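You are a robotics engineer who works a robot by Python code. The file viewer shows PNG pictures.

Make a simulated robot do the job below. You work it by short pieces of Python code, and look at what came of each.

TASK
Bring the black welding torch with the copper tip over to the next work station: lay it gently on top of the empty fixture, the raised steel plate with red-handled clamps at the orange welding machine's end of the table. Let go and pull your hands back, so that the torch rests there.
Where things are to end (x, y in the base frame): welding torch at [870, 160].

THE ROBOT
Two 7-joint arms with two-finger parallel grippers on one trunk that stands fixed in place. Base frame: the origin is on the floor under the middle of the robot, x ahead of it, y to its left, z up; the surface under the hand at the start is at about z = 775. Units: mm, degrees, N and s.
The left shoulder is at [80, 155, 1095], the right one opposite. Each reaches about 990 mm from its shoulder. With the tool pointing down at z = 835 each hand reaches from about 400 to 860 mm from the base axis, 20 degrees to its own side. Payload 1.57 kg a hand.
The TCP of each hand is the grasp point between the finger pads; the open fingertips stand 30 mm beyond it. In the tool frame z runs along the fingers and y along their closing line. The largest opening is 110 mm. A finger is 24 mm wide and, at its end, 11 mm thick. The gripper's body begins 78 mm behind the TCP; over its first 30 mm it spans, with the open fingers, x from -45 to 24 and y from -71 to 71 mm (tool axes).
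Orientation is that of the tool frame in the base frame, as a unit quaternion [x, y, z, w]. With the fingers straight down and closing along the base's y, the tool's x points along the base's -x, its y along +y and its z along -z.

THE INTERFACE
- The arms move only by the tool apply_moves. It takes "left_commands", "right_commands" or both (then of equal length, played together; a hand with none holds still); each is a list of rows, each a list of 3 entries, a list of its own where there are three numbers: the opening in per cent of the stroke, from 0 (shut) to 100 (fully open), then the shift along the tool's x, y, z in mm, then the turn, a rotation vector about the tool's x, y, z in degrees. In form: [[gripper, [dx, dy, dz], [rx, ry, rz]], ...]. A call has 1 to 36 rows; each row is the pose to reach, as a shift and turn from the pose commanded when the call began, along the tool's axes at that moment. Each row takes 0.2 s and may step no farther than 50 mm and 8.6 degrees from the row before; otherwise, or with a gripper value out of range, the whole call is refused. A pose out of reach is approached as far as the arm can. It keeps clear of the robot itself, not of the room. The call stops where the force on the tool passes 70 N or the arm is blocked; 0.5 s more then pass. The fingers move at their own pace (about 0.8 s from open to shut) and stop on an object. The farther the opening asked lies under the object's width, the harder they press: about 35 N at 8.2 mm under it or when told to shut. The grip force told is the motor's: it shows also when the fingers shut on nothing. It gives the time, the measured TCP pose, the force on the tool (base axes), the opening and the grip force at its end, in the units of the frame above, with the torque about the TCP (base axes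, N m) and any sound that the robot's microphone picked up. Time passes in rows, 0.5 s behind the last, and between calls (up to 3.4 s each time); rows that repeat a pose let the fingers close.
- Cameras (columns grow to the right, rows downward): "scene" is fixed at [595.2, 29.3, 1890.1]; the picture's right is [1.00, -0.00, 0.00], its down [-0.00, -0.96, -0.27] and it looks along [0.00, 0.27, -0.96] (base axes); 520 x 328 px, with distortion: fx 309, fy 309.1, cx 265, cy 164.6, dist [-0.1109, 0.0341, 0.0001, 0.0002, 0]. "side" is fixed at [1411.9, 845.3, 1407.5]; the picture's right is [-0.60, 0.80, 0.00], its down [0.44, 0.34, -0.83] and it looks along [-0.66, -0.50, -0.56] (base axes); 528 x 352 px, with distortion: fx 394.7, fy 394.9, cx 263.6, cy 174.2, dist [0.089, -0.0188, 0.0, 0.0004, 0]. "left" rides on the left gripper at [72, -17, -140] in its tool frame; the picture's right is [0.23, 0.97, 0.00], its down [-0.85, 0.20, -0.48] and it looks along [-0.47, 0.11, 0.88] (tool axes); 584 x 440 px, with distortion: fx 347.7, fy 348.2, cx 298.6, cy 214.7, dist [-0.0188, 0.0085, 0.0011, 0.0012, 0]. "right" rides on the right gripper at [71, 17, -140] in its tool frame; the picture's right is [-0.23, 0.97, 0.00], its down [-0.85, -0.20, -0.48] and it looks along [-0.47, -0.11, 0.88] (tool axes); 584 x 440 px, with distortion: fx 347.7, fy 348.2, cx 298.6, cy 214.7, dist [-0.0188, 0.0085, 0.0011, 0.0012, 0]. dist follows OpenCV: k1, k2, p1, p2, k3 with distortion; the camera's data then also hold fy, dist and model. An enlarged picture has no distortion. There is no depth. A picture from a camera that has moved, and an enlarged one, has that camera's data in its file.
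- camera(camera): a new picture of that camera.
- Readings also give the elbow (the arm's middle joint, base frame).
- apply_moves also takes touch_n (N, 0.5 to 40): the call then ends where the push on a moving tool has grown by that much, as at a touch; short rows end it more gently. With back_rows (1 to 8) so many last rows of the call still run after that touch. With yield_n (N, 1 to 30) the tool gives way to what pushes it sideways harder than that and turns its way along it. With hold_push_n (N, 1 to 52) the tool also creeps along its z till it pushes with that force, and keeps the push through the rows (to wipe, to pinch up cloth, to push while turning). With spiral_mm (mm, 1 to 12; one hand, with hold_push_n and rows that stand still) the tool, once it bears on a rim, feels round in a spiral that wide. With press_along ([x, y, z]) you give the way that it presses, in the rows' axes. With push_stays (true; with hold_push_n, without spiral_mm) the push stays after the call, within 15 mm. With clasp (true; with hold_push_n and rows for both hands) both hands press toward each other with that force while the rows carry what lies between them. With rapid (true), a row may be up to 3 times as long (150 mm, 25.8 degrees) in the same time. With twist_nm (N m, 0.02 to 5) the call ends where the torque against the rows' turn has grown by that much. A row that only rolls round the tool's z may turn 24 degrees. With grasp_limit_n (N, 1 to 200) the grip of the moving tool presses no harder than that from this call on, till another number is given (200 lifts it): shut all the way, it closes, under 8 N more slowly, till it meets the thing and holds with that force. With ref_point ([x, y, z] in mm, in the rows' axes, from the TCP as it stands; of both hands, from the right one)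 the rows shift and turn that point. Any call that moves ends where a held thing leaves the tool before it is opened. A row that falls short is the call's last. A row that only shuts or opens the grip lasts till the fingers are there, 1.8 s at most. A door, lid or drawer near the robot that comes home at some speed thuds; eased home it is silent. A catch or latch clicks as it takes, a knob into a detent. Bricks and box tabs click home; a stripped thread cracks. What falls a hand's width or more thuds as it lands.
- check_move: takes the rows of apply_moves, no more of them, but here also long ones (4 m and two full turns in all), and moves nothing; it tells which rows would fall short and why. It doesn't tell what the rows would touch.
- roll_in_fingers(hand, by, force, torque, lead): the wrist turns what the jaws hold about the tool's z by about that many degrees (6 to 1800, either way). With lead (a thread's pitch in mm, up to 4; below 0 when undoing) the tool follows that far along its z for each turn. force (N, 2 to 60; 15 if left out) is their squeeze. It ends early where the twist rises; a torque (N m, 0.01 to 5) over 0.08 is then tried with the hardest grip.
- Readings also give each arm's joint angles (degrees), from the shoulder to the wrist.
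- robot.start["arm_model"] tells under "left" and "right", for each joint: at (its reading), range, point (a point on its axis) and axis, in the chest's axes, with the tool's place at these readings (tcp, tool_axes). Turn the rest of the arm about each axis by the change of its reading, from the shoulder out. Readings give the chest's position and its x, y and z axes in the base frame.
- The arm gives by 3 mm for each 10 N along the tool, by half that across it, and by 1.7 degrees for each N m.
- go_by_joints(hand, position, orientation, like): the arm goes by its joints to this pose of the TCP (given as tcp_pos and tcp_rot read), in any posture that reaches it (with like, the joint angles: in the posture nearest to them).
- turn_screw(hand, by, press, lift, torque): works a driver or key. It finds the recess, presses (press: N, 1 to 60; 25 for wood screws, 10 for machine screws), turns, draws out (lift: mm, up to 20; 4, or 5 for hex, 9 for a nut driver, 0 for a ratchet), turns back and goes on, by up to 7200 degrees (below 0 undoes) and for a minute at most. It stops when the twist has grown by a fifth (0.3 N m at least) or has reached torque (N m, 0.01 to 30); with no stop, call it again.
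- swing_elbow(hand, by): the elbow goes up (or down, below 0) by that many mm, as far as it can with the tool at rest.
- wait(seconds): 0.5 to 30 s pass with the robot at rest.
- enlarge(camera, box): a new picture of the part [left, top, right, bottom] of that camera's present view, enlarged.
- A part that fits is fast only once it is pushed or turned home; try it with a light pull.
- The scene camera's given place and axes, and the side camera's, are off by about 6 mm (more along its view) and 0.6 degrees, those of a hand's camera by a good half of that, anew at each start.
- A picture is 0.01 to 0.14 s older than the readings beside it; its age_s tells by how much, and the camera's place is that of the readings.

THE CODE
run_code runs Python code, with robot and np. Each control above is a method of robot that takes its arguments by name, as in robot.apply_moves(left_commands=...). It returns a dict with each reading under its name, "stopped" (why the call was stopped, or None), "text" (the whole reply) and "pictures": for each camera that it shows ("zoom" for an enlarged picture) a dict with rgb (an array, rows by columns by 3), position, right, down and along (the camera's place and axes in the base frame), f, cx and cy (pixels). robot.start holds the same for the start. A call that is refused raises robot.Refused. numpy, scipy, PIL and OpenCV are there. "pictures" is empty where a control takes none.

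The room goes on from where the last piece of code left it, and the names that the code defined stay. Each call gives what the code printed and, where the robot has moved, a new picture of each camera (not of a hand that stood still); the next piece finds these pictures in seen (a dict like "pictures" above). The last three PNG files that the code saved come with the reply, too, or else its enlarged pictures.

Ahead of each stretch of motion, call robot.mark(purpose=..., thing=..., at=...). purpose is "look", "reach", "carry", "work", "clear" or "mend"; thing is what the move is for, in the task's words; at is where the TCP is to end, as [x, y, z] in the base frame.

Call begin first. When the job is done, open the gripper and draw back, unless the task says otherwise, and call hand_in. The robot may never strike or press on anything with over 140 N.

Request:
begin()

```text
The code runs in /workdir/runs/start0.
time: 0.0
left_tcp_pos: [90.4, 598.2, 1049.2]
left_tcp_rot: [0.0, 1.0, -0.001, 0.0]
left_force: [0.1, -0.4, 0.0]
left_torque: [-0.01, -0.02, 0.05]
left_opening: 110.2
left_grasp_force: 0.0
left_joint angles: [75.8, 5.7, -14.1, 110.9, 1.8, 54.4, -90.7]
left_elbow: [86.0, 288.3, 1465.0]
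right_tcp_pos: [601.2, 50.1, 1008.0]
right_tcp_rot: [0.0, 1.0, -0.002, -0.001]
right_force: [-0.1, -0.2, 0.3]
right_torque: [-0.02, 0.0, 0.01]
right_opening: 110.2
right_grasp_force: 0.1
right_joint angles: [-24.3, 36.0, -1.1, 89.7, -9.2, 58.2, 28.5]
right_elbow: [319.5, -98.6, 1403.3]
chest position: [81.9, 2.3, 1094.6]
chest axes: [[1.0, 0.0, -0.0024], [0.0, 1.0, -0.0013], [0.0024, 0.0013, 1.0]]
at 0 s; pictures: scene, right, left, side
```

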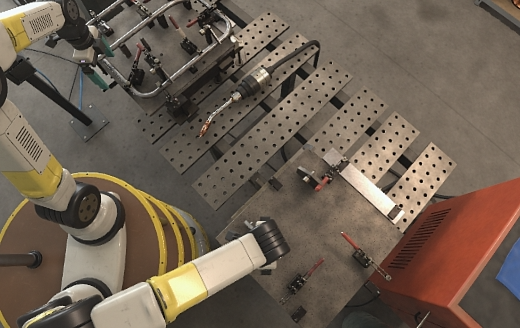

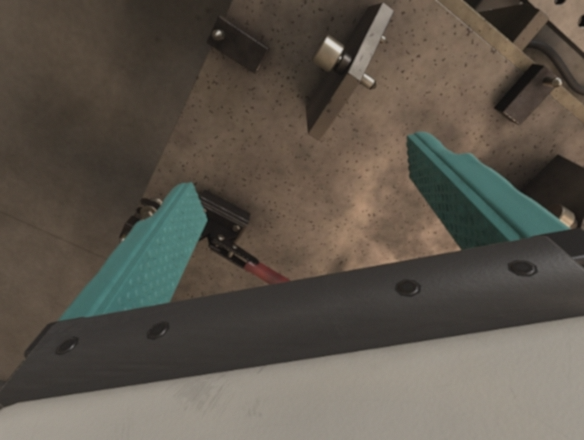

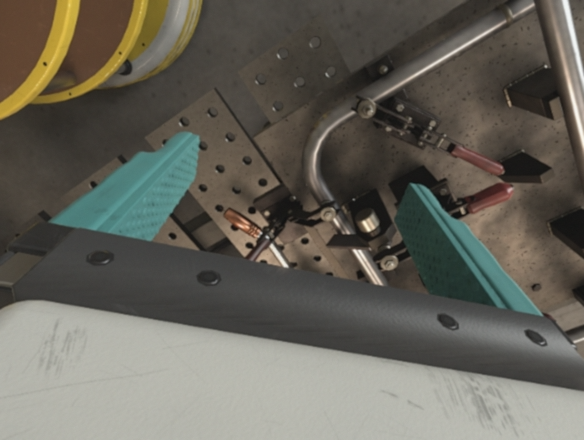

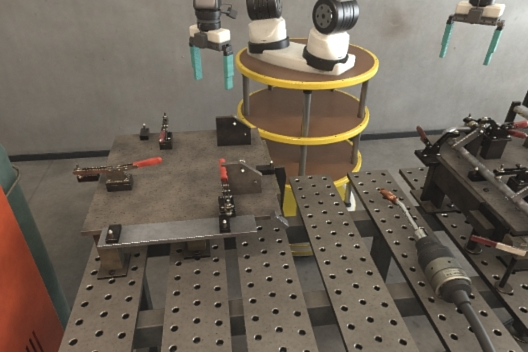

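```python
from PIL import Image
import cv2
print(robot.start.keys())
for k,v in robot.start['pictures'].items():
    print(k,{a:(b if a!='rgb' else b.shape) for a,b in v.items()})
print(robot.start['arm_model'])
z1=robot.enlarge(camera='scene',box=[180,20,340,160])['pictures']['zoom']
z2=robot.enlarge(camera='scene',box=[210,130,430,328])['pictures']['zoom']
z3=robot.enlarge(camera='side',box=[348,172,528,352])['pictures']['zoom']
for z in (z1,z2,z3): print({a:(b if a!='rgb' else b.shape) for a,b in z.items()})
```

```text
dict_keys(['stopped', 'text', 'time', 'left_tcp_pos', 'left_tcp_rot', 'left_force', 'left_torque', 'left_opening', 'left_grasp_force', 'left_joint angles', 'left_elbow', 'right_tcp_pos', 'right_tcp_rot', 'right_force', 'right_torque', 'right_opening', 'right_grasp_force', 'right_joint angles', 'right_elbow', 'chest position', 'chest axes', 'pictures', 'arm_model'])
scene {'position': array([ 595.2,   29.3, 1890.1]), 'right': array([ 1.    , -0.0043,  0.    ]), 'down': array([-0.0041, -0.9635, -0.2677]), 'along': array([ 0.0011,  0.2677, -0.9635]), 'f': 309.0, 'cx': 265.0, 'cy': 164.6, 'fy': 309.1, 'dist': array([-1.109e-01,  3.410e-02,  1.000e-04,  2.000e-04,  0.000e+00]), 'model': 'radial', 'age_s': 0.023, 'rgb': (328, 520, 3)}
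right {'position': array([ 530.2,   68.3, 1146.7]), 'right': array([ 2.290e-01,  9.735e-01, -9.000e-04]), 'down': array([ 0.8547, -0.2007,  0.4786]), 'along': array([ 0.4658, -0.1104, -0.878 ]), 'f': 347.7, 'cx': 298.6, 'cy': 214.7, 'fy': 348.2, 'dist': array([-0.0188,  0.0085,  0.0011,  0.0012,  0.    ]), 'model': 'radial', 'age_s': 0.031, 'rgb': (440, 584, 3)}
left {'position': array([  19.7,  581.3, 1189.3]), 'right': array([-2.252e-01,  9.744e-01, -9.000e-04]), 'down': array([0.8561, 0.1983, 0.4771]), 'along': array([ 0.4651,  0.1067, -0.8788]), 'f': 347.7, 'cx': 298.6, 'cy': 214.7, 'fy': 348.2, 'dist': array([-0.0188,  0.0085,  0.0011,  0.0012,  0.    ]), 'model': 'radial', 'age_s': 0.034, 'rgb': (440, 584, 3)}
side {'position': array([1411.9,  845.3, 1407.5]), 'right': array([-0.6043,  0.7968,  0.    ]), 'down': array([ 0.4448,  0.3373, -0.8297]), 'along': array([-0.6611, -0.5014, -0.5582]), 'f': 394.7, 'cx': 263.6, 'cy': 174.2, 'fy': 394.9, 'dist': array([ 0.089 , -0.0188,  0.    ,  0.0004,  0.    ]), 'model': 'radial', 'age_s': 0.019, 'rgb': (352, 528, 3)}
{'left': {'at': [75.78, 5.74, -14.15, 110.86, 1.76, 54.4, -90.66], 'range': [[-129.0, 129.0], [-84.0, 118.0], [-147.0, 147.0], [2.0, 147.0], [-164.0, 164.0], [-115.0, 115.0], [-172.0, 172.0]], 'point': [[-2.2, 129.8, -147.6], [-2.6, 153.5, 0.5], [0.0, 183.3, 114.3], [6.2, 290.0, 370.1], [6.2, 403.0, 336.8], [4.5, 595.5, 199.4], [4.7, 595.6, 129.4]], 'axis': [[-0.0023, 0.158, 0.9874], [-0.9693, 0.2426, -0.0411], [-0.0223, -0.253, -0.9672], [-0.9997, 0.0063, 0.0214], [0.0073, -0.814, 0.5808], [-0.9999, -0.0116, -0.0037], [-0.0036, -0.0017, 1.0]], 'slides': [False, False, False, False, False, False, False], 'tcp': [5.3, 595.9, -43.6], 'tool_axes': [[-1.0, 0.0, -0.0036], [0.0, 1.0, 0.0017], [0.0036, 0.0017, -1.0]]},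 'right': {'at': [-24.32, 36.02, -1.07, 89.72, -9.18, 58.19, 28.54], 'range': [[-129.0, 129.0], [-84.0, 118.0], [-147.0, 147.0], [2.0, 147.0], [-164.0, 164.0], [-115.0, 115.0], [-172.0, 172.0]], 'point': [[-2.2, -132.4, -148.0], [-2.6, -156.5, 0.1], [60.2, -143.6, 98.8], [235.5, -98.0, 308.6], [339.3, -48.6, 282.7], [516.3, 47.6, 158.9], [516.5, 47.7, 88.9]], 'axis': [[0.0023, 0.1606, -0.987], [-0.4122, 0.8994, 0.1454], [0.5338, 0.1091, 0.8385], [-0.3983, 0.9072, 0.1356], [0.7484, 0.4069, -0.5237], [-0.4778, 0.8784, -0.0003], [0.0036, 0.0016, -1.0]], 'slides': [False, False, False, False, False, False, False], 'tcp': [517.1, 48.0, -84.1], 'tool_axes': [[-1.0, 0.0, -0.0036], [0.0, 1.0, 0.0016], [0.0036, 0.0016, -1.0]]}}
{'position': array([ 595.2,   29.3, 1890.1]), 'right': array([ 1.    , -0.0043,  0.    ]), 'down': array([-0.0041, -0.9635, -0.2677]), 'along': array([ 0.0011,  0.2677, -0.9635]), 'f': 699.1, 'cx': 271.8, 'cy': 337.7, 'age_s': 0.023, 'rgb': (327, 520, 3)}
{'position': array([ 595.2,   29.3, 1890.1]), 'right': array([ 1.    , -0.0043,  0.    ]), 'down': array([-0.0041, -0.9635, -0.2677]), 'along': array([ 0.0011,  0.2677, -0.9635]), 'f': 484.7, 'cx': 167.5, 'cy': 55.9, 'age_s': 0.023, 'rgb': (327, 520, 3)}
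{'position': array([1411.9,  845.3, 1407.5]), 'right': array([-0.6043,  0.7968,  0.    ]), 'down': array([ 0.4448,  0.3373, -0.8297]), 'along': array([-0.6611, -0.5014, -0.5582]), 'f': 792.7, 'cx': 2.1, 'cy': 4.2, 'age_s': 0.019, 'rgb': (354, 528, 3)}
at 0 s; pictures: 002_zoom.png, 003_zoom.png, 004_zoom.png
```

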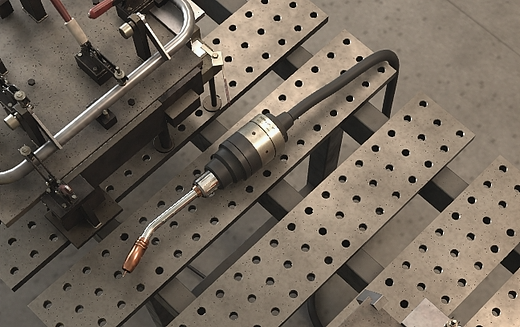

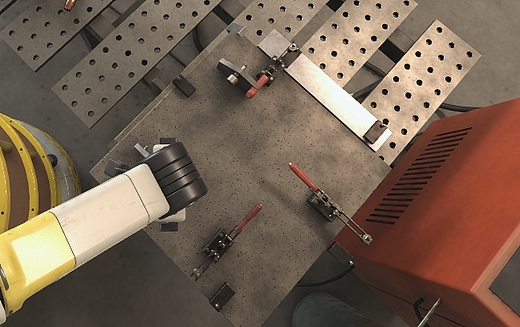

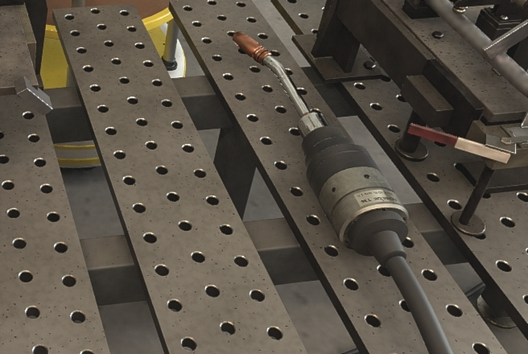

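```python
def save(p,name,s=2):
    im=Image.fromarray(p['rgb']); im=im.resize((im.width*s,im.height*s),Image.LANCZOS); im.save(name)
za=robot.enlarge(camera='scene',box=[260,20,360,110])['pictures']['zoom']
zb=robot.enlarge(camera='scene',box=[190,55,290,145])['pictures']['zoom']
zc=robot.enlarge(camera='side',box=[60,90,300,290])['pictures']['zoom']
save(za,'a.png');save(zb,'b.png');save(zc,'c.png')
for z in (za,zb,zc): print({a:(b if a!='rgb' else b.shape) for a,b in z.items()})
```

```text
{'position': array([ 595.2,   29.3, 1890.1]), 'right': array([ 1.    , -0.0043,  0.    ]), 'down': array([-0.0041, -0.9635, -0.2677]), 'along': array([ 0.0011,  0.2677, -0.9635]), 'f': 1067.5, 'cx': 99.0, 'cy': 516.5, 'age_s': 0.023, 'rgb': (327, 520, 3)}
{'position': array([ 595.2,   29.3, 1890.1]), 'right': array([ 1.    , -0.0043,  0.    ]), 'down': array([-0.0041, -0.9635, -0.2677]), 'along': array([ 0.0011,  0.2677, -0.9635]), 'f': 1097.6, 'cx': 350.8, 'cy': 397.0, 'age_s': 0.023, 'rgb': (327, 520, 3)}
{'position': array([1411.9,  845.3, 1407.5]), 'right': array([-0.6043,  0.7968,  0.    ]), 'down': array([ 0.4448,  0.3373, -0.8297]), 'along': array([-0.6611, -0.5014, -0.5582]), 'f': 704.1, 'cx': 409.3, 'cy': 149.3, 'age_s': 0.019, 'rgb': (354, 528, 3)}
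at 0 s; pictures: a.png, b.png, c.png
```

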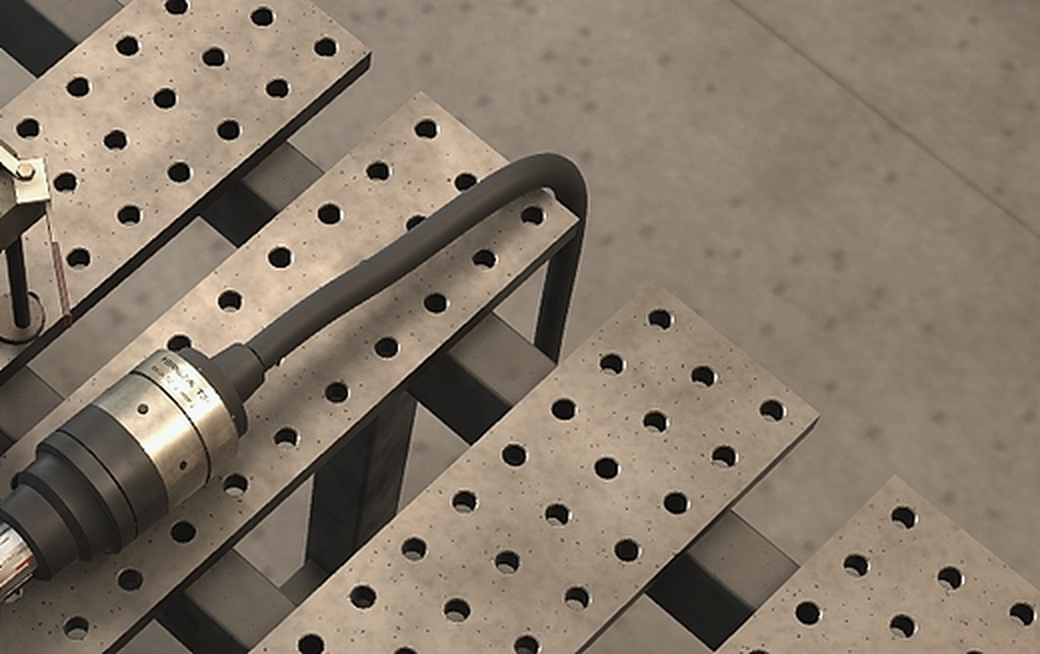

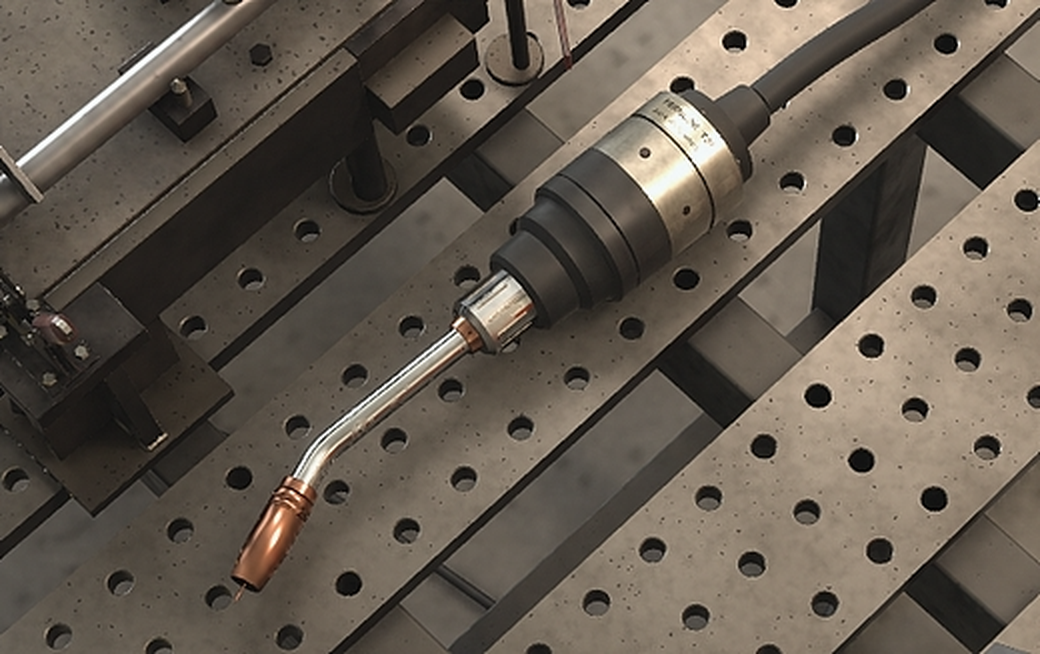

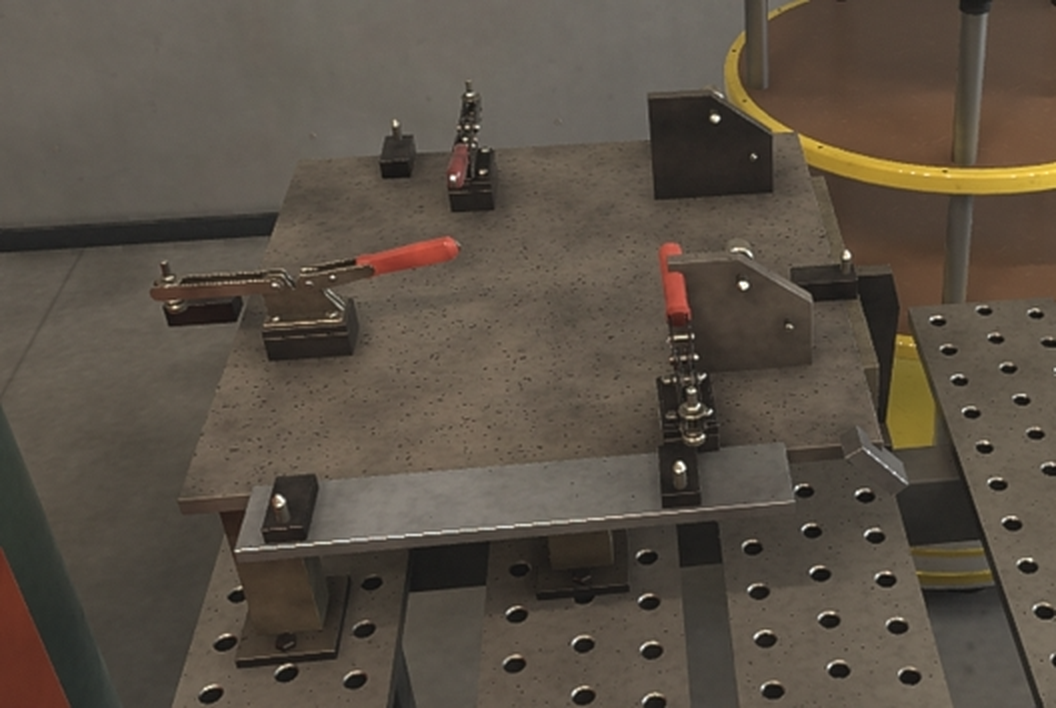

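```python
def ray(p,u,v,s=1):
    # s: scale of saved picture
    if s!=1: u=(u+0.5)/s-0.5; v=(v+0.5)/s-0.5
    fy=p.get('fy',p['f'])
    if 'dist' in p:
        K=np.array([[p['f'],0,p['cx']],[0,fy,p['cy']],[0,0,1]])
        x,y=cv2.undistortPoints(np.array([[[u,v]]],float),K,np.array(p['dist'])).ravel()
    else:
        x=(u-p['cx'])/p['f']; y=(v-p['cy'])/fy
    d=p['right']*x+p['down']*y+p['along']
    return np.array(p['position'],float),d/np.linalg.norm(d)
def onz(r,z):
    o,d=r; return o+d*(z-o[2])/d[2]
def tri(*rs):
    A=np.zeros((3,3));b=np.zeros(3)
    for o,d in rs:
        M=np.eye(3)-np.outer(d,d);A+=M;b+=M@o
    P=np.linalg.solve(A,b)
    return P.round(1),[round(float(np.linalg.norm(np.cross(P-o,d))),1) for o,d in rs]
def proj(p,P,s=1):
    q=np.array(P,float)-p['position']
    x=q@p['right']/(q@p['along']);y=q@p['down']/(q@p['along'])
    if 'dist' in p:
        k1,k2,p1,p2,k3=p['dist'];r2=x*x+y*y;k=1+k1*r2+k2*r2*r2
        x,y=x*k+2*p1*x*y+p2*(r2+2*x*x),y*k+p1*(r2+2*y*y)+2*p2*x*y
    u=x*p['f']+p['cx'];v=y*p.get('fy',p['f'])+p['cy']
    return (u+0.5)*s-0.5,(v+0.5)*s-0.5
zd=robot.enlarge(camera='scene',box=[270,140,420,235])['pictures']['zoom']
ze=robot.enlarge(camera='scene',box=[260,225,410,328])['pictures']['zoom']
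zf=robot.enlarge(camera='side',box=[370,180,510,320])['pictures']['zoom']
save(zd,'a.png');save(ze,'b.png');save(zf,'c.png')
```

```text
at 0 s; pictures: a.png, b.png, c.png
```

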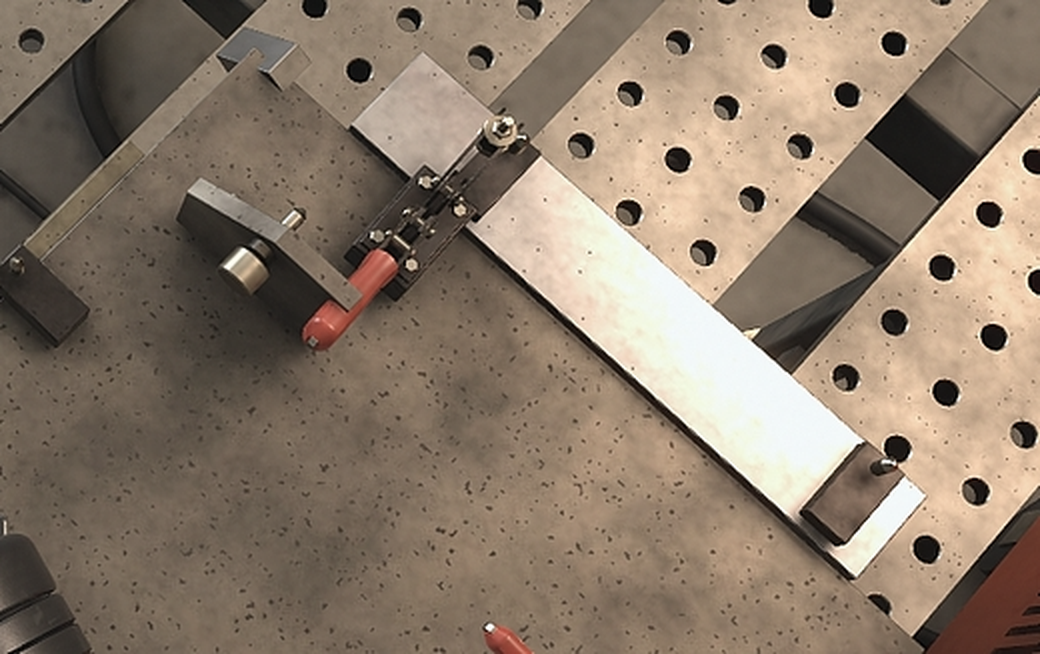

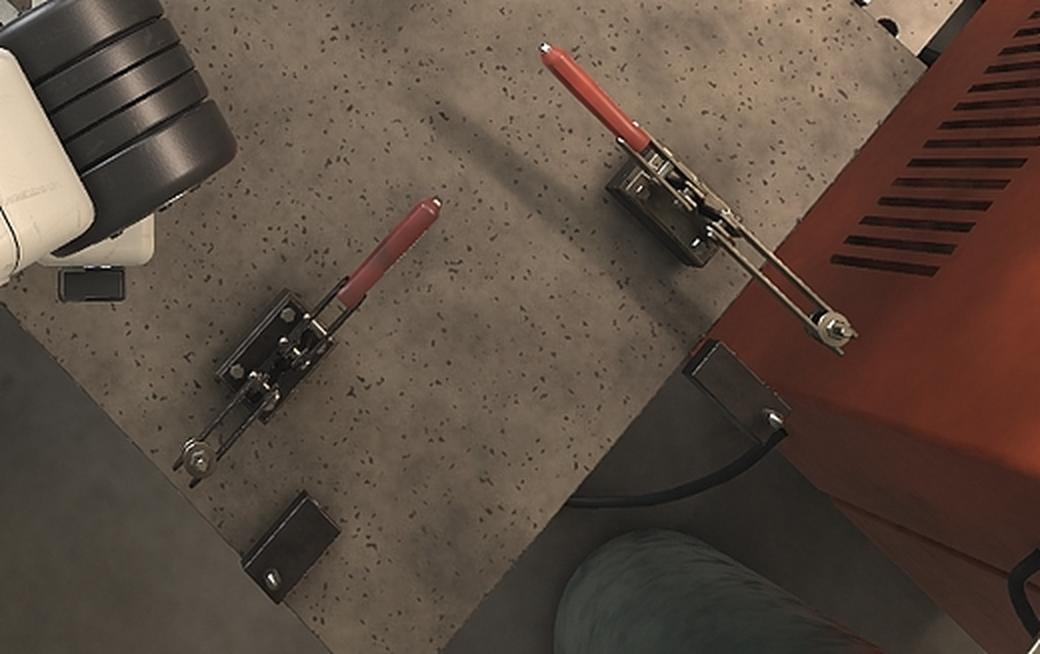

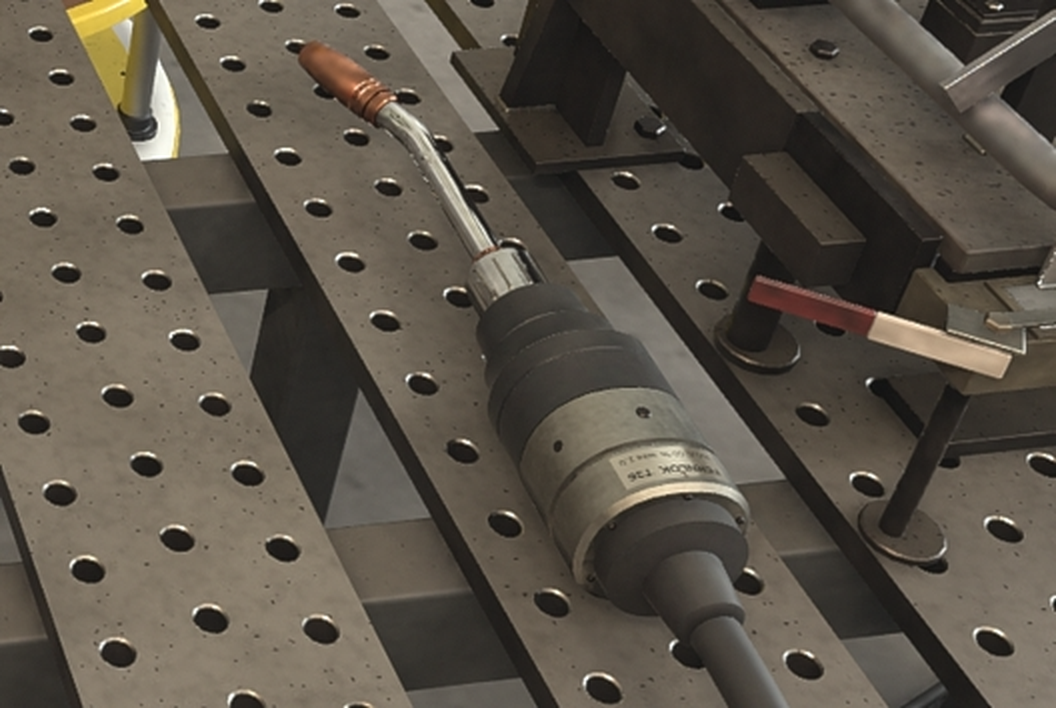

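```python
def T(pa,a,pb,b): return tri(ray(pa,*a,2),ray(pb,*b,2))
print('tip',T(zb,(246,584),zf,(306,50)))
print('nozzle back',T(zb,(299,484),zf,(385,112)))
print('neck bend',T(zb,(325,445),zf,(413,133)))
print('neck root',T(zb,(468,335),zf,(487,255)))
print('screw1',T(zb,(645,153),zf,(643,412)))
print('screw2',T(zb,(686,211),zf,(558,446)))
print('hose root',T(zb,(762,100),zf,(716,625)))
print('foot center',T(zb,(513,58),zf,(903,530)))
print('bolt',T(zb,(260,52),zf,(824,46)))
print('hole near tip',T(zb,(220,597),zf,(298,46)))
print('hole',T(zb,(289,636),zf,(232,63)),T(zb,(348,583),zf,(259,108)),T(zb,(406,530),zf,(288,156)),T(zb,(464,478),zf,(318,207)),T(zb,(521,428),zf,(350,262)))
print('alt',T(zb,(289,636),zf,(259,108)),T(zb,(348,583),zf,(288,156)))
print('--fixture')
print('handle A tip',T(zd,(312,342),zc,(670,246)))
print('handle B tip',T(ze,(545,48),zc,(458,246)))
print('handle C tip',T(ze,(437,202),zc,(454,181)))
print('pin on bar',T(zd,(890,463),zc,(279,497)))
print('bar corner',T(zd,(926,494),zc,(236,551)),T(zd,(421,53),zc,(794,500)),T(zd,(351,126),zc,(786,445)),T(zd,(856,577),zc,(252,486)))
print('clampA spindle',T(zd,(505,122),zc,(692,390)))
print('plate top corner',T(zd,(360,298),zc,(668,262)),T(zd,(202,179),zc,(812,297)))
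print('clampB spindle',T(ze,(843,332),zc,(165,263)))
print('clampC spindle',T(ze,(197,462),zc,(469,82)))
print('pin C',T(ze,(272,580),zc,(396,121)))
print('plate corner',T(ze,(926,68),zc,(179,499)))
print('pin D',T(zd,(16,264),zc,(847,252)))
sc=robot.start['pictures']['scene'];sd=robot.start['pictures']['side']
print(proj(sc,[870,160,775]),proj(zd,[870,160,775],2),proj(zc,[870,160,775],2))
```

```text
tip (array([320. , 511.6, 626.5]), [4.5, 4.5])
nozzle back (array([349.5, 577.8, 625. ]), [5.0, 5.0])
neck bend (array([365.7, 601.5, 630. ]), [5.4, 5.4])
neck root (array([452.3, 676.5, 632.3]), [4.1, 4.1])
screw1 (array([563.8, 785.3, 667.1]), [2.9, 2.9])
screw2 (array([589.4, 756.6, 646.3]), [2.8, 2.8])
hose root (array([638.7, 848.7, 629. ]), [1.9, 1.9])
foot center (array([471.5, 910.3, 583.3]), [3.1, 3.1])
bolt (array([340.7, 791.4, 764.8]), [3.7, 3.7])
hole near tip (array([304.4, 503.7, 618.3]), [7.3, 7.3])
hole (array([348.5, 477.6, 618.7]), [7.8, 7.8]) (array([383.2, 512.1, 619.1]), [7.6, 7.6]) (array([417.8, 546.9, 619.5]), [7.6, 7.6]) (array([453. , 581.3, 620.3]), [7.5, 7.5]) (array([487.8, 615.3, 620.2]), [7.3, 7.3])
alt (array([338.9, 494.1, 581.9]), [4.0, 4.0]) (array([374.4, 530. , 581.6]), [3.7, 3.7])
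--fixture
handle A tip (array([771.2, 223.1, 858.7]), [1.7, 1.7])
handle B tip (array([854.1,  81.6, 846.4]), [1.6, 1.6])
handle C tip (array([ 7.884e+02, -5.000e-01,  8.456e+02]), [1.0, 1.0])
pin on bar (array([1082.1,  167.6,  803.5]), [2.4, 2.4])
bar corner (array([1112.9,  154.9,  772.9]), [2.3, 2.3]) (array([857.2, 406.5, 770.1]), [2.5, 2.5]) (array([814.5, 364.6, 768.1]), [1.4, 1.4]) (array([1070.1,  110.7,  773.9]), [2.8, 2.8])
clampA spindle (array([881.1, 342. , 847.4]), [2.4, 2.4])
plate top corner (array([795.7, 244.2, 865.2]), [1.9, 1.9]) (array([722.3, 317.8, 825.6]), [1.7, 1.7])
clampB spindle (array([1003.4,  -68.6,  848.9]), [1.6, 1.6])
clampC spindle (array([ 654.7, -132.8,  846.2]), [2.4, 2.4])
pin C (array([ 696.2, -198.3,  802.8]), [1.7, 1.7])
plate corner (array([1103.7,   72.8,  765.7]), [2.1, 2.1])
pin D (array([623. , 277.5, 800.3]), [1.7, 1.7])
(np.float64(340.6778517717982), np.float64(211.9291508594951)) (np.float64(478.77480348917777), np.float64(488.32854941984135)) (np.float64(527.3246486549739), np.float64(369.31028693702865))
at 0 s; pictures: none, as the robot has not moved
```

```python
from PIL import ImageDraw
U=np.array([1,1,0])/2**.5;V=np.array([-1,1,0])/2**.5;Z=np.array([0,0,1.])
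def uv(P): P=np.array(P);return np.array([P@U,P@V,P[2]]).round(1)
def W(u,v,z): return u*U+v*V+z*Z
def projN(p,P):
    q=P-p['position']
    w=q@p['along'];x=q@p['right']/w;y=q@p['down']/w
    if 'dist' in p:
        k1,k2,p1,p2,k3=p['dist'];r2=x*x+y*y;k=1+k1*r2+k2*r2*r2
        x,y=x*k+2*p1*x*y+p2*(r2+2*x*x),y*k+p1*(r2+2*y*y)+2*p2*x*y
    return x*p['f']+p['cx'],y*p.get('fy',p['f'])+p['cy']
def ortho(p,u0,u1,v0,v1,z,s=2,grid=50):
    uu,vv=np.meshgrid(np.arange(u0,u1,1/s),np.arange(v1,v0,-1/s))
    P=uu[...,None]*U+vv[...,None]*V+z*Z
    a,b=projN(p,P)
    im=Image.fromarray(cv2.remap(p['rgb'],a.astype(np.float32),b.astype(np.float32),cv2.INTER_CUBIC))
    d=ImageDraw.Draw(im,'RGBA')
    for u in range(int(np.ceil(u0/grid))*grid,u1,grid):
        d.line([((u-u0)*s,0),((u-u0)*s,im.height)],fill=(0,255,255,70));d.text(((u-u0)*s+2,2),str(u),fill=(255,255,0))
    for v in range(int(np.ceil(v0/grid))*grid,v1,grid):
        d.line([(0,(v1-v)*s),(im.width,(v1-v)*s)],fill=(0,255,255,70));d.text((2,(v1-v)*s+2),str(v),fill=(255,255,0))
    return im
ortho(zb,560,1100,40,330,627).save('a.png')
ortho(z2,300,950,-800,-220,765,s=1.6).save('b.png')
zg=robot.enlarge(camera='scene',box=[240,20,480,240])['pictures']['zoom'];save(zg,'c.png')
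print('red bar end',uv(T(zb,(569,69),zf,(752,290))[0]),T(zb,(569,69),zf,(752,290)))
```

```text
red bar end [937.6 204.3 726.8] (array([518.5, 807.4, 726.8]), [1.4, 1.4])
at 0 s; pictures: a.png, b.png, c.png
```

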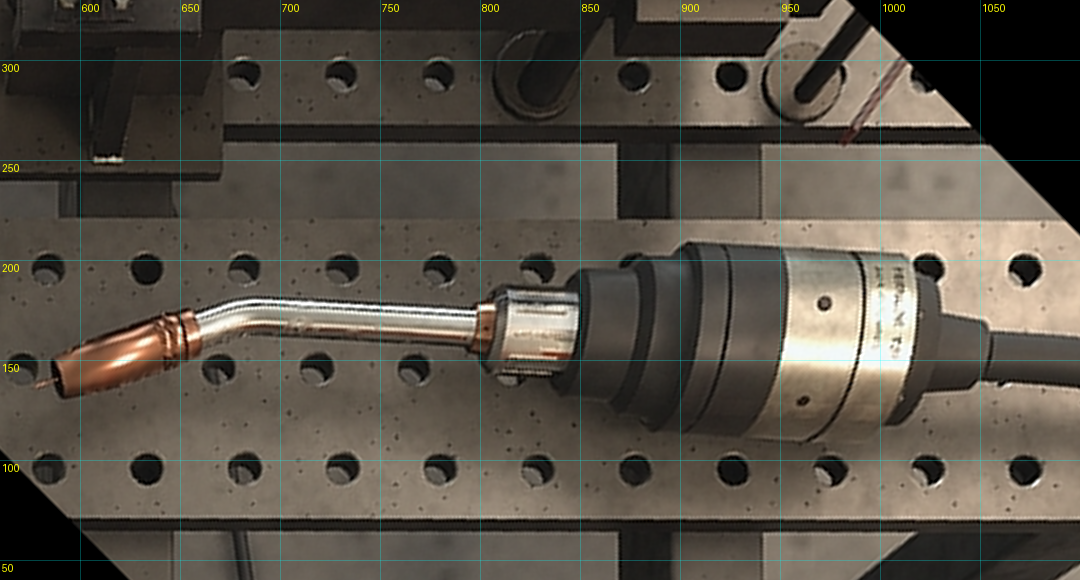

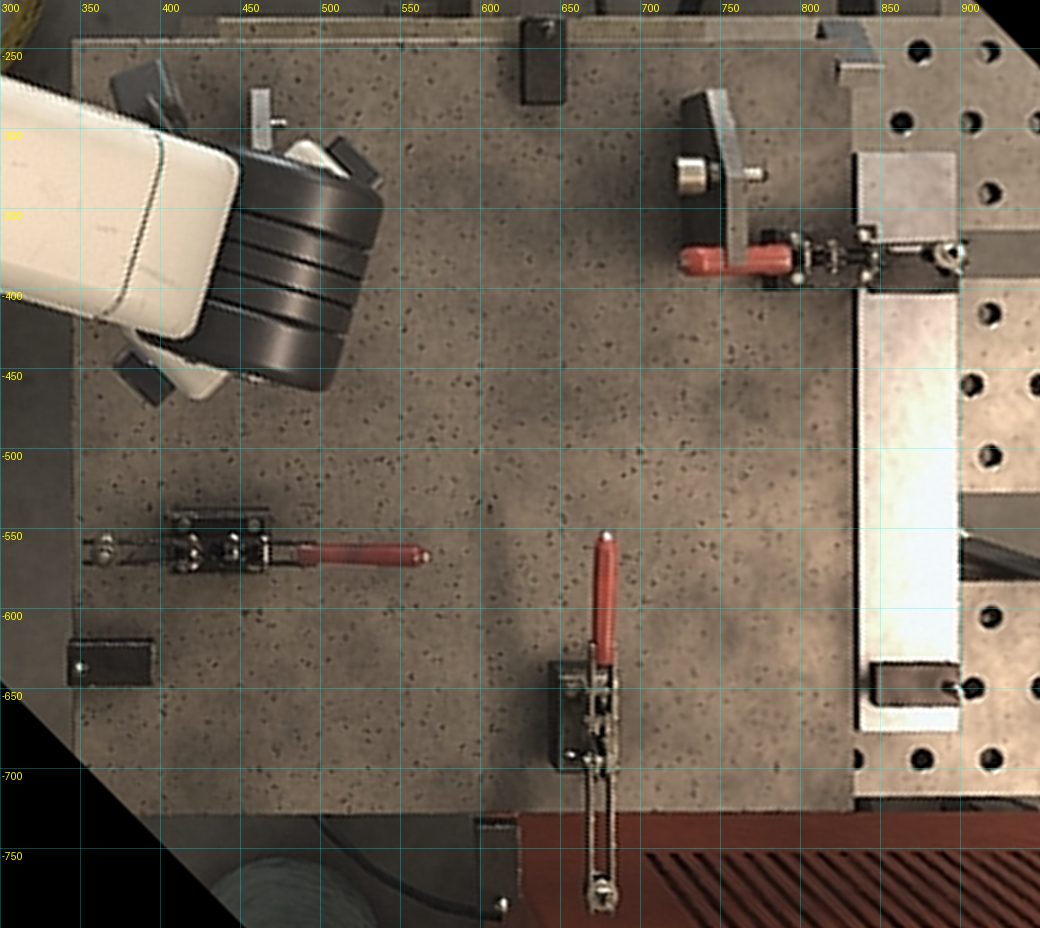

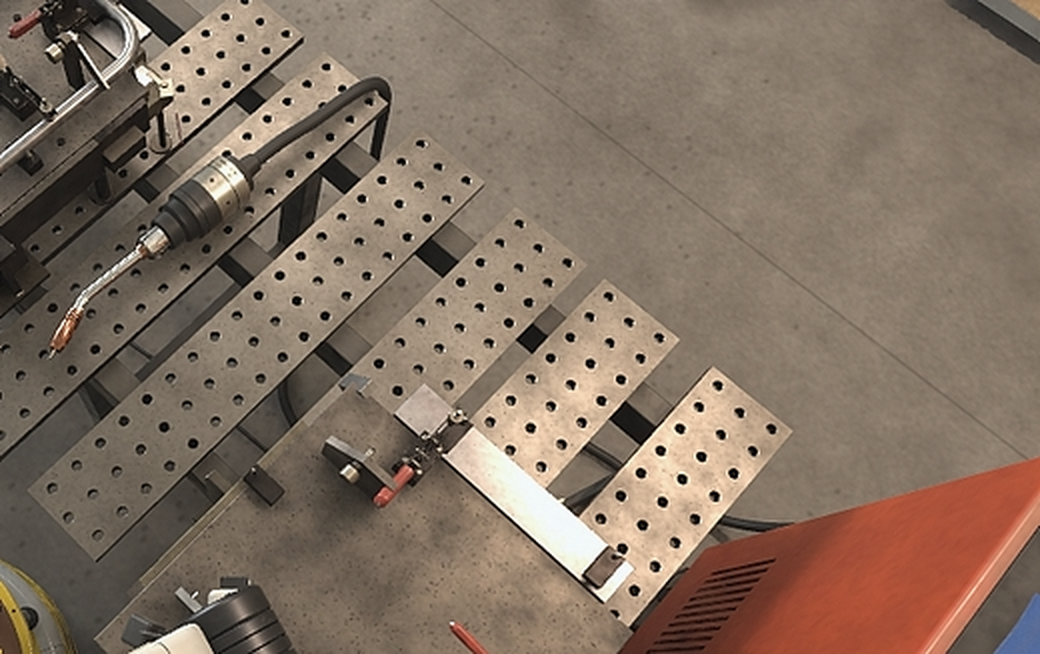

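```python
zh=robot.enlarge(camera='scene',box=[205,25,275,85])['pictures']['zoom']
zi=robot.enlarge(camera='side',box=[440,200,528,290])['pictures']['zoom']
zj=robot.enlarge(camera='side',box=[378,90,528,240])['pictures']['zoom']
save(zh,'a.png');save(zi,'b.png');save(zj,'c.png')
```

```text
at 0 s; pictures: a.png, b.png, c.png
```

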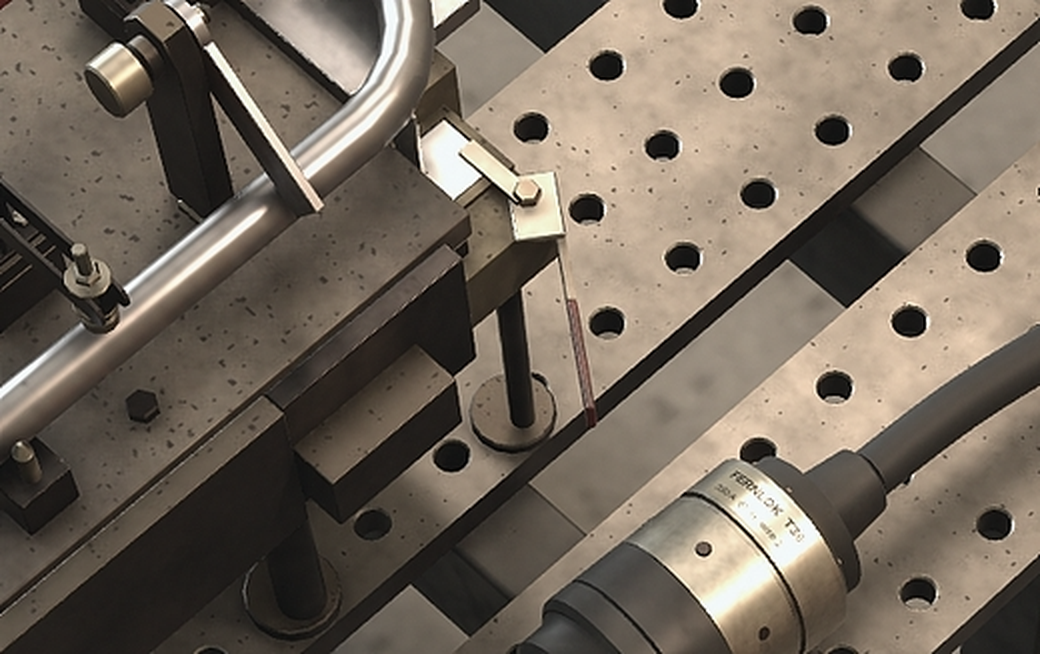

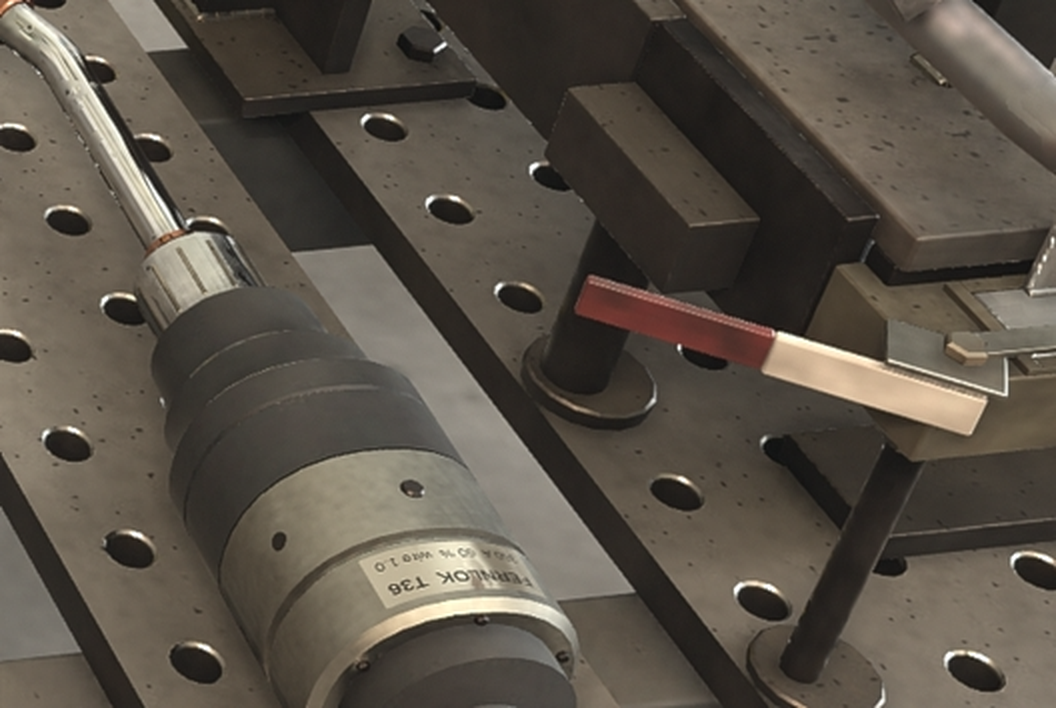

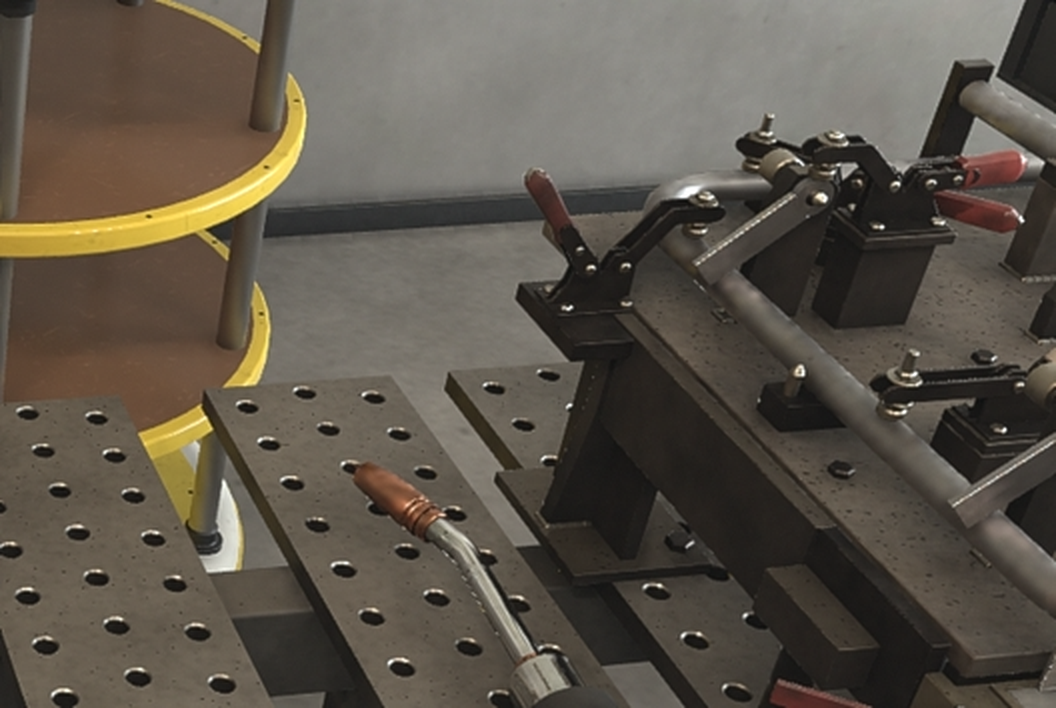

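```python
def TU(*a):
    P,e=T(*a);return uv(P),e
print('lever tip top',TU(zh,(591,409),zi,(590,277)))
print('lever tip bot',TU(zh,(591,426),zi,(576,312)))
print('lever mid top',TU(zh,(572,300),zi,(777,332)))
print('corner plate',TU(zh,(565,236),zi,(1006,394)),TU(zh,(515,239),zi,(887,361)))
print('block',TU(zh,(455,377),zi,(690,226)),TU(zh,(333,485),zi,(570,87)))
print('side beam',TU(zh,(463,256),zi,(846,219)))
print('plate corner',TU(zh,(468,212),zi,(916,238)))
print('finger arm end',TU(zh,(320,208),zj,(950,503)))
print('clamp handle',TU(zb,(62,324),zj,(533,172)))
print('clamp shelf',TU(zb,(147,325),zj,(572,345)))
print('screws',TU(zh,(703,549),zi,(412,488)),TU(zh,(765,633),zi,(279,541)))
from scipy.spatial.transform import Rotation as Rot, Slerp
def Rtool(yaw,tilt,roll=0):
    a=np.array([np.cos(np.radians(yaw)),np.sin(np.radians(yaw)),0]);y=np.cross(Z,a)
    t=np.radians(tilt);z=a*np.sin(t)-Z*np.cos(t);x=np.cross(y,z)
    return Rot.from_rotvec(a*np.radians(roll))*Rot.from_matrix(np.c_[x,y,z])
def row(p0,R0,p,R,g): return [float(g),[float(x) for x in R0.inv().apply(np.array(p)-p0)],[float(x) for x in (R0.inv()*R).as_rotvec(degrees=True)]]
pL=np.array(robot.start['left_tcp_pos']);RL=Rot.from_quat(robot.start['left_tcp_rot'])
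pR=np.array(robot.start['right_tcp_pos']);RR=Rot.from_quat(robot.start['right_tcp_rot'])
for tilt in (15,20,25,30):
    r=robot.check_move(left_commands=[row(pL,RL,W(850,140,800),Rtool(42.5,tilt),100),row(pL,RL,W(935,155,630),Rtool(42.5,tilt),100)])
    print(tilt,r['text'])
```

```text
lever tip top (array([938.5, 204.6, 736.5]), [2.4, 2.4])
lever tip bot (array([938.7, 205.3, 722.2]), [3.3, 3.3])
lever mid top (array([969.1, 247.3, 736.6]), [2.5, 2.5])
corner plate (array([998.9, 290. , 728.6]), [9.9, 9.9]) (array([975.5, 286.9, 727.1]), [6.1, 6.1])
block (array([912.2, 258.6, 728.5]), [3.6, 3.6]) (array([842. , 258.1, 728.8]), [2.7, 2.7])
side beam (array([942.9, 282.2, 755.5]), [3.6, 3.6])
plate corner (array([957.4, 294. , 759. ]), [3.4, 3.4])
finger arm end (array([894.5, 305.5, 810. ]), [3.1, 3.1])
clamp handle (array([589.9, 210.8, 857.2]), [5.0, 5.0])
clamp shelf (array([638.6, 237.5, 754.4]), [4.8, 4.8])
screws (array([954.2, 156.8, 667.1]), [3.0, 3.0]) (array([952.6, 117.8, 647. ]), [2.9, 2.9])
15 left hand would fall short: row 2 (row 2: the arm is stretched; short by 7.0 mm and 0.0 degrees; no clear posture reaches the last pose from here; it does with the tool turned by [29.0, -2.0, 5.0] degrees about the base axes)
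20 every row is in reach
25 every row is in reach
30 every row is in reach
at 0 s; pictures: scene, side
```

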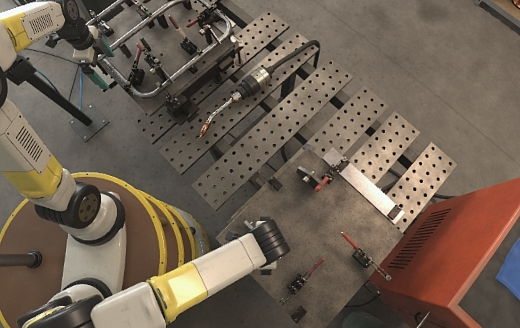

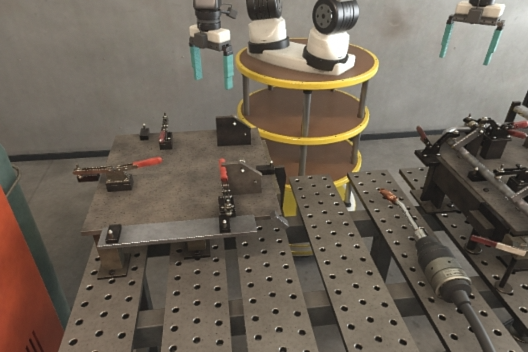

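```python
zk=robot.enlarge(camera='side',box=[165,0,265,100])['pictures']['zoom']
zl=robot.enlarge(camera='side',box=[428,0,528,80])['pictures']['zoom']
zm=robot.enlarge(camera='scene',box=[40,0,250,140])['pictures']['zoom']
save(zk,'a.png');save(zl,'b.png');save(zm,'c.png')
for tilt in (28,32):
    Rg=Rtool(42.3,tilt);Rp=Rtool(36,tilt)
    r=robot.check_move(left_commands=[row(pL,RL,p,R,100) for p,R in [(W(700,165,1000),Rg),(W(825,160,803),Rg),(W(925,155,630),Rg),(W(880,100,720),Rg),(W(850,-100,960),Rg),(W(780,-400,980),Rp),(W(740,-490,960),Rp),(W(735,-492,810),Rp)]])
    print(tilt,r['text'])
r=robot.check_move(right_commands=[row(pR,RR,[490,-240,1020],RR,100)]);print(r['text'])
```

```text
28 left hand would fall short: row 7 (row 7: the arm would meet the other arm; short by 19.0 mm and 0.0 degrees; no clear posture reaches the last pose from here; it does with the tool turned by [-11.0, -8.0, -7.0] degrees about the base axes)
32 left hand would fall short: row 8 (row 8: the arm would meet the other arm; short by 26.0 mm and 0.0 degrees; another posture of the arm reaches the last pose)
every row is in reach
at 0 s; pictures: scene, side, a.png, b.png, c.png
```

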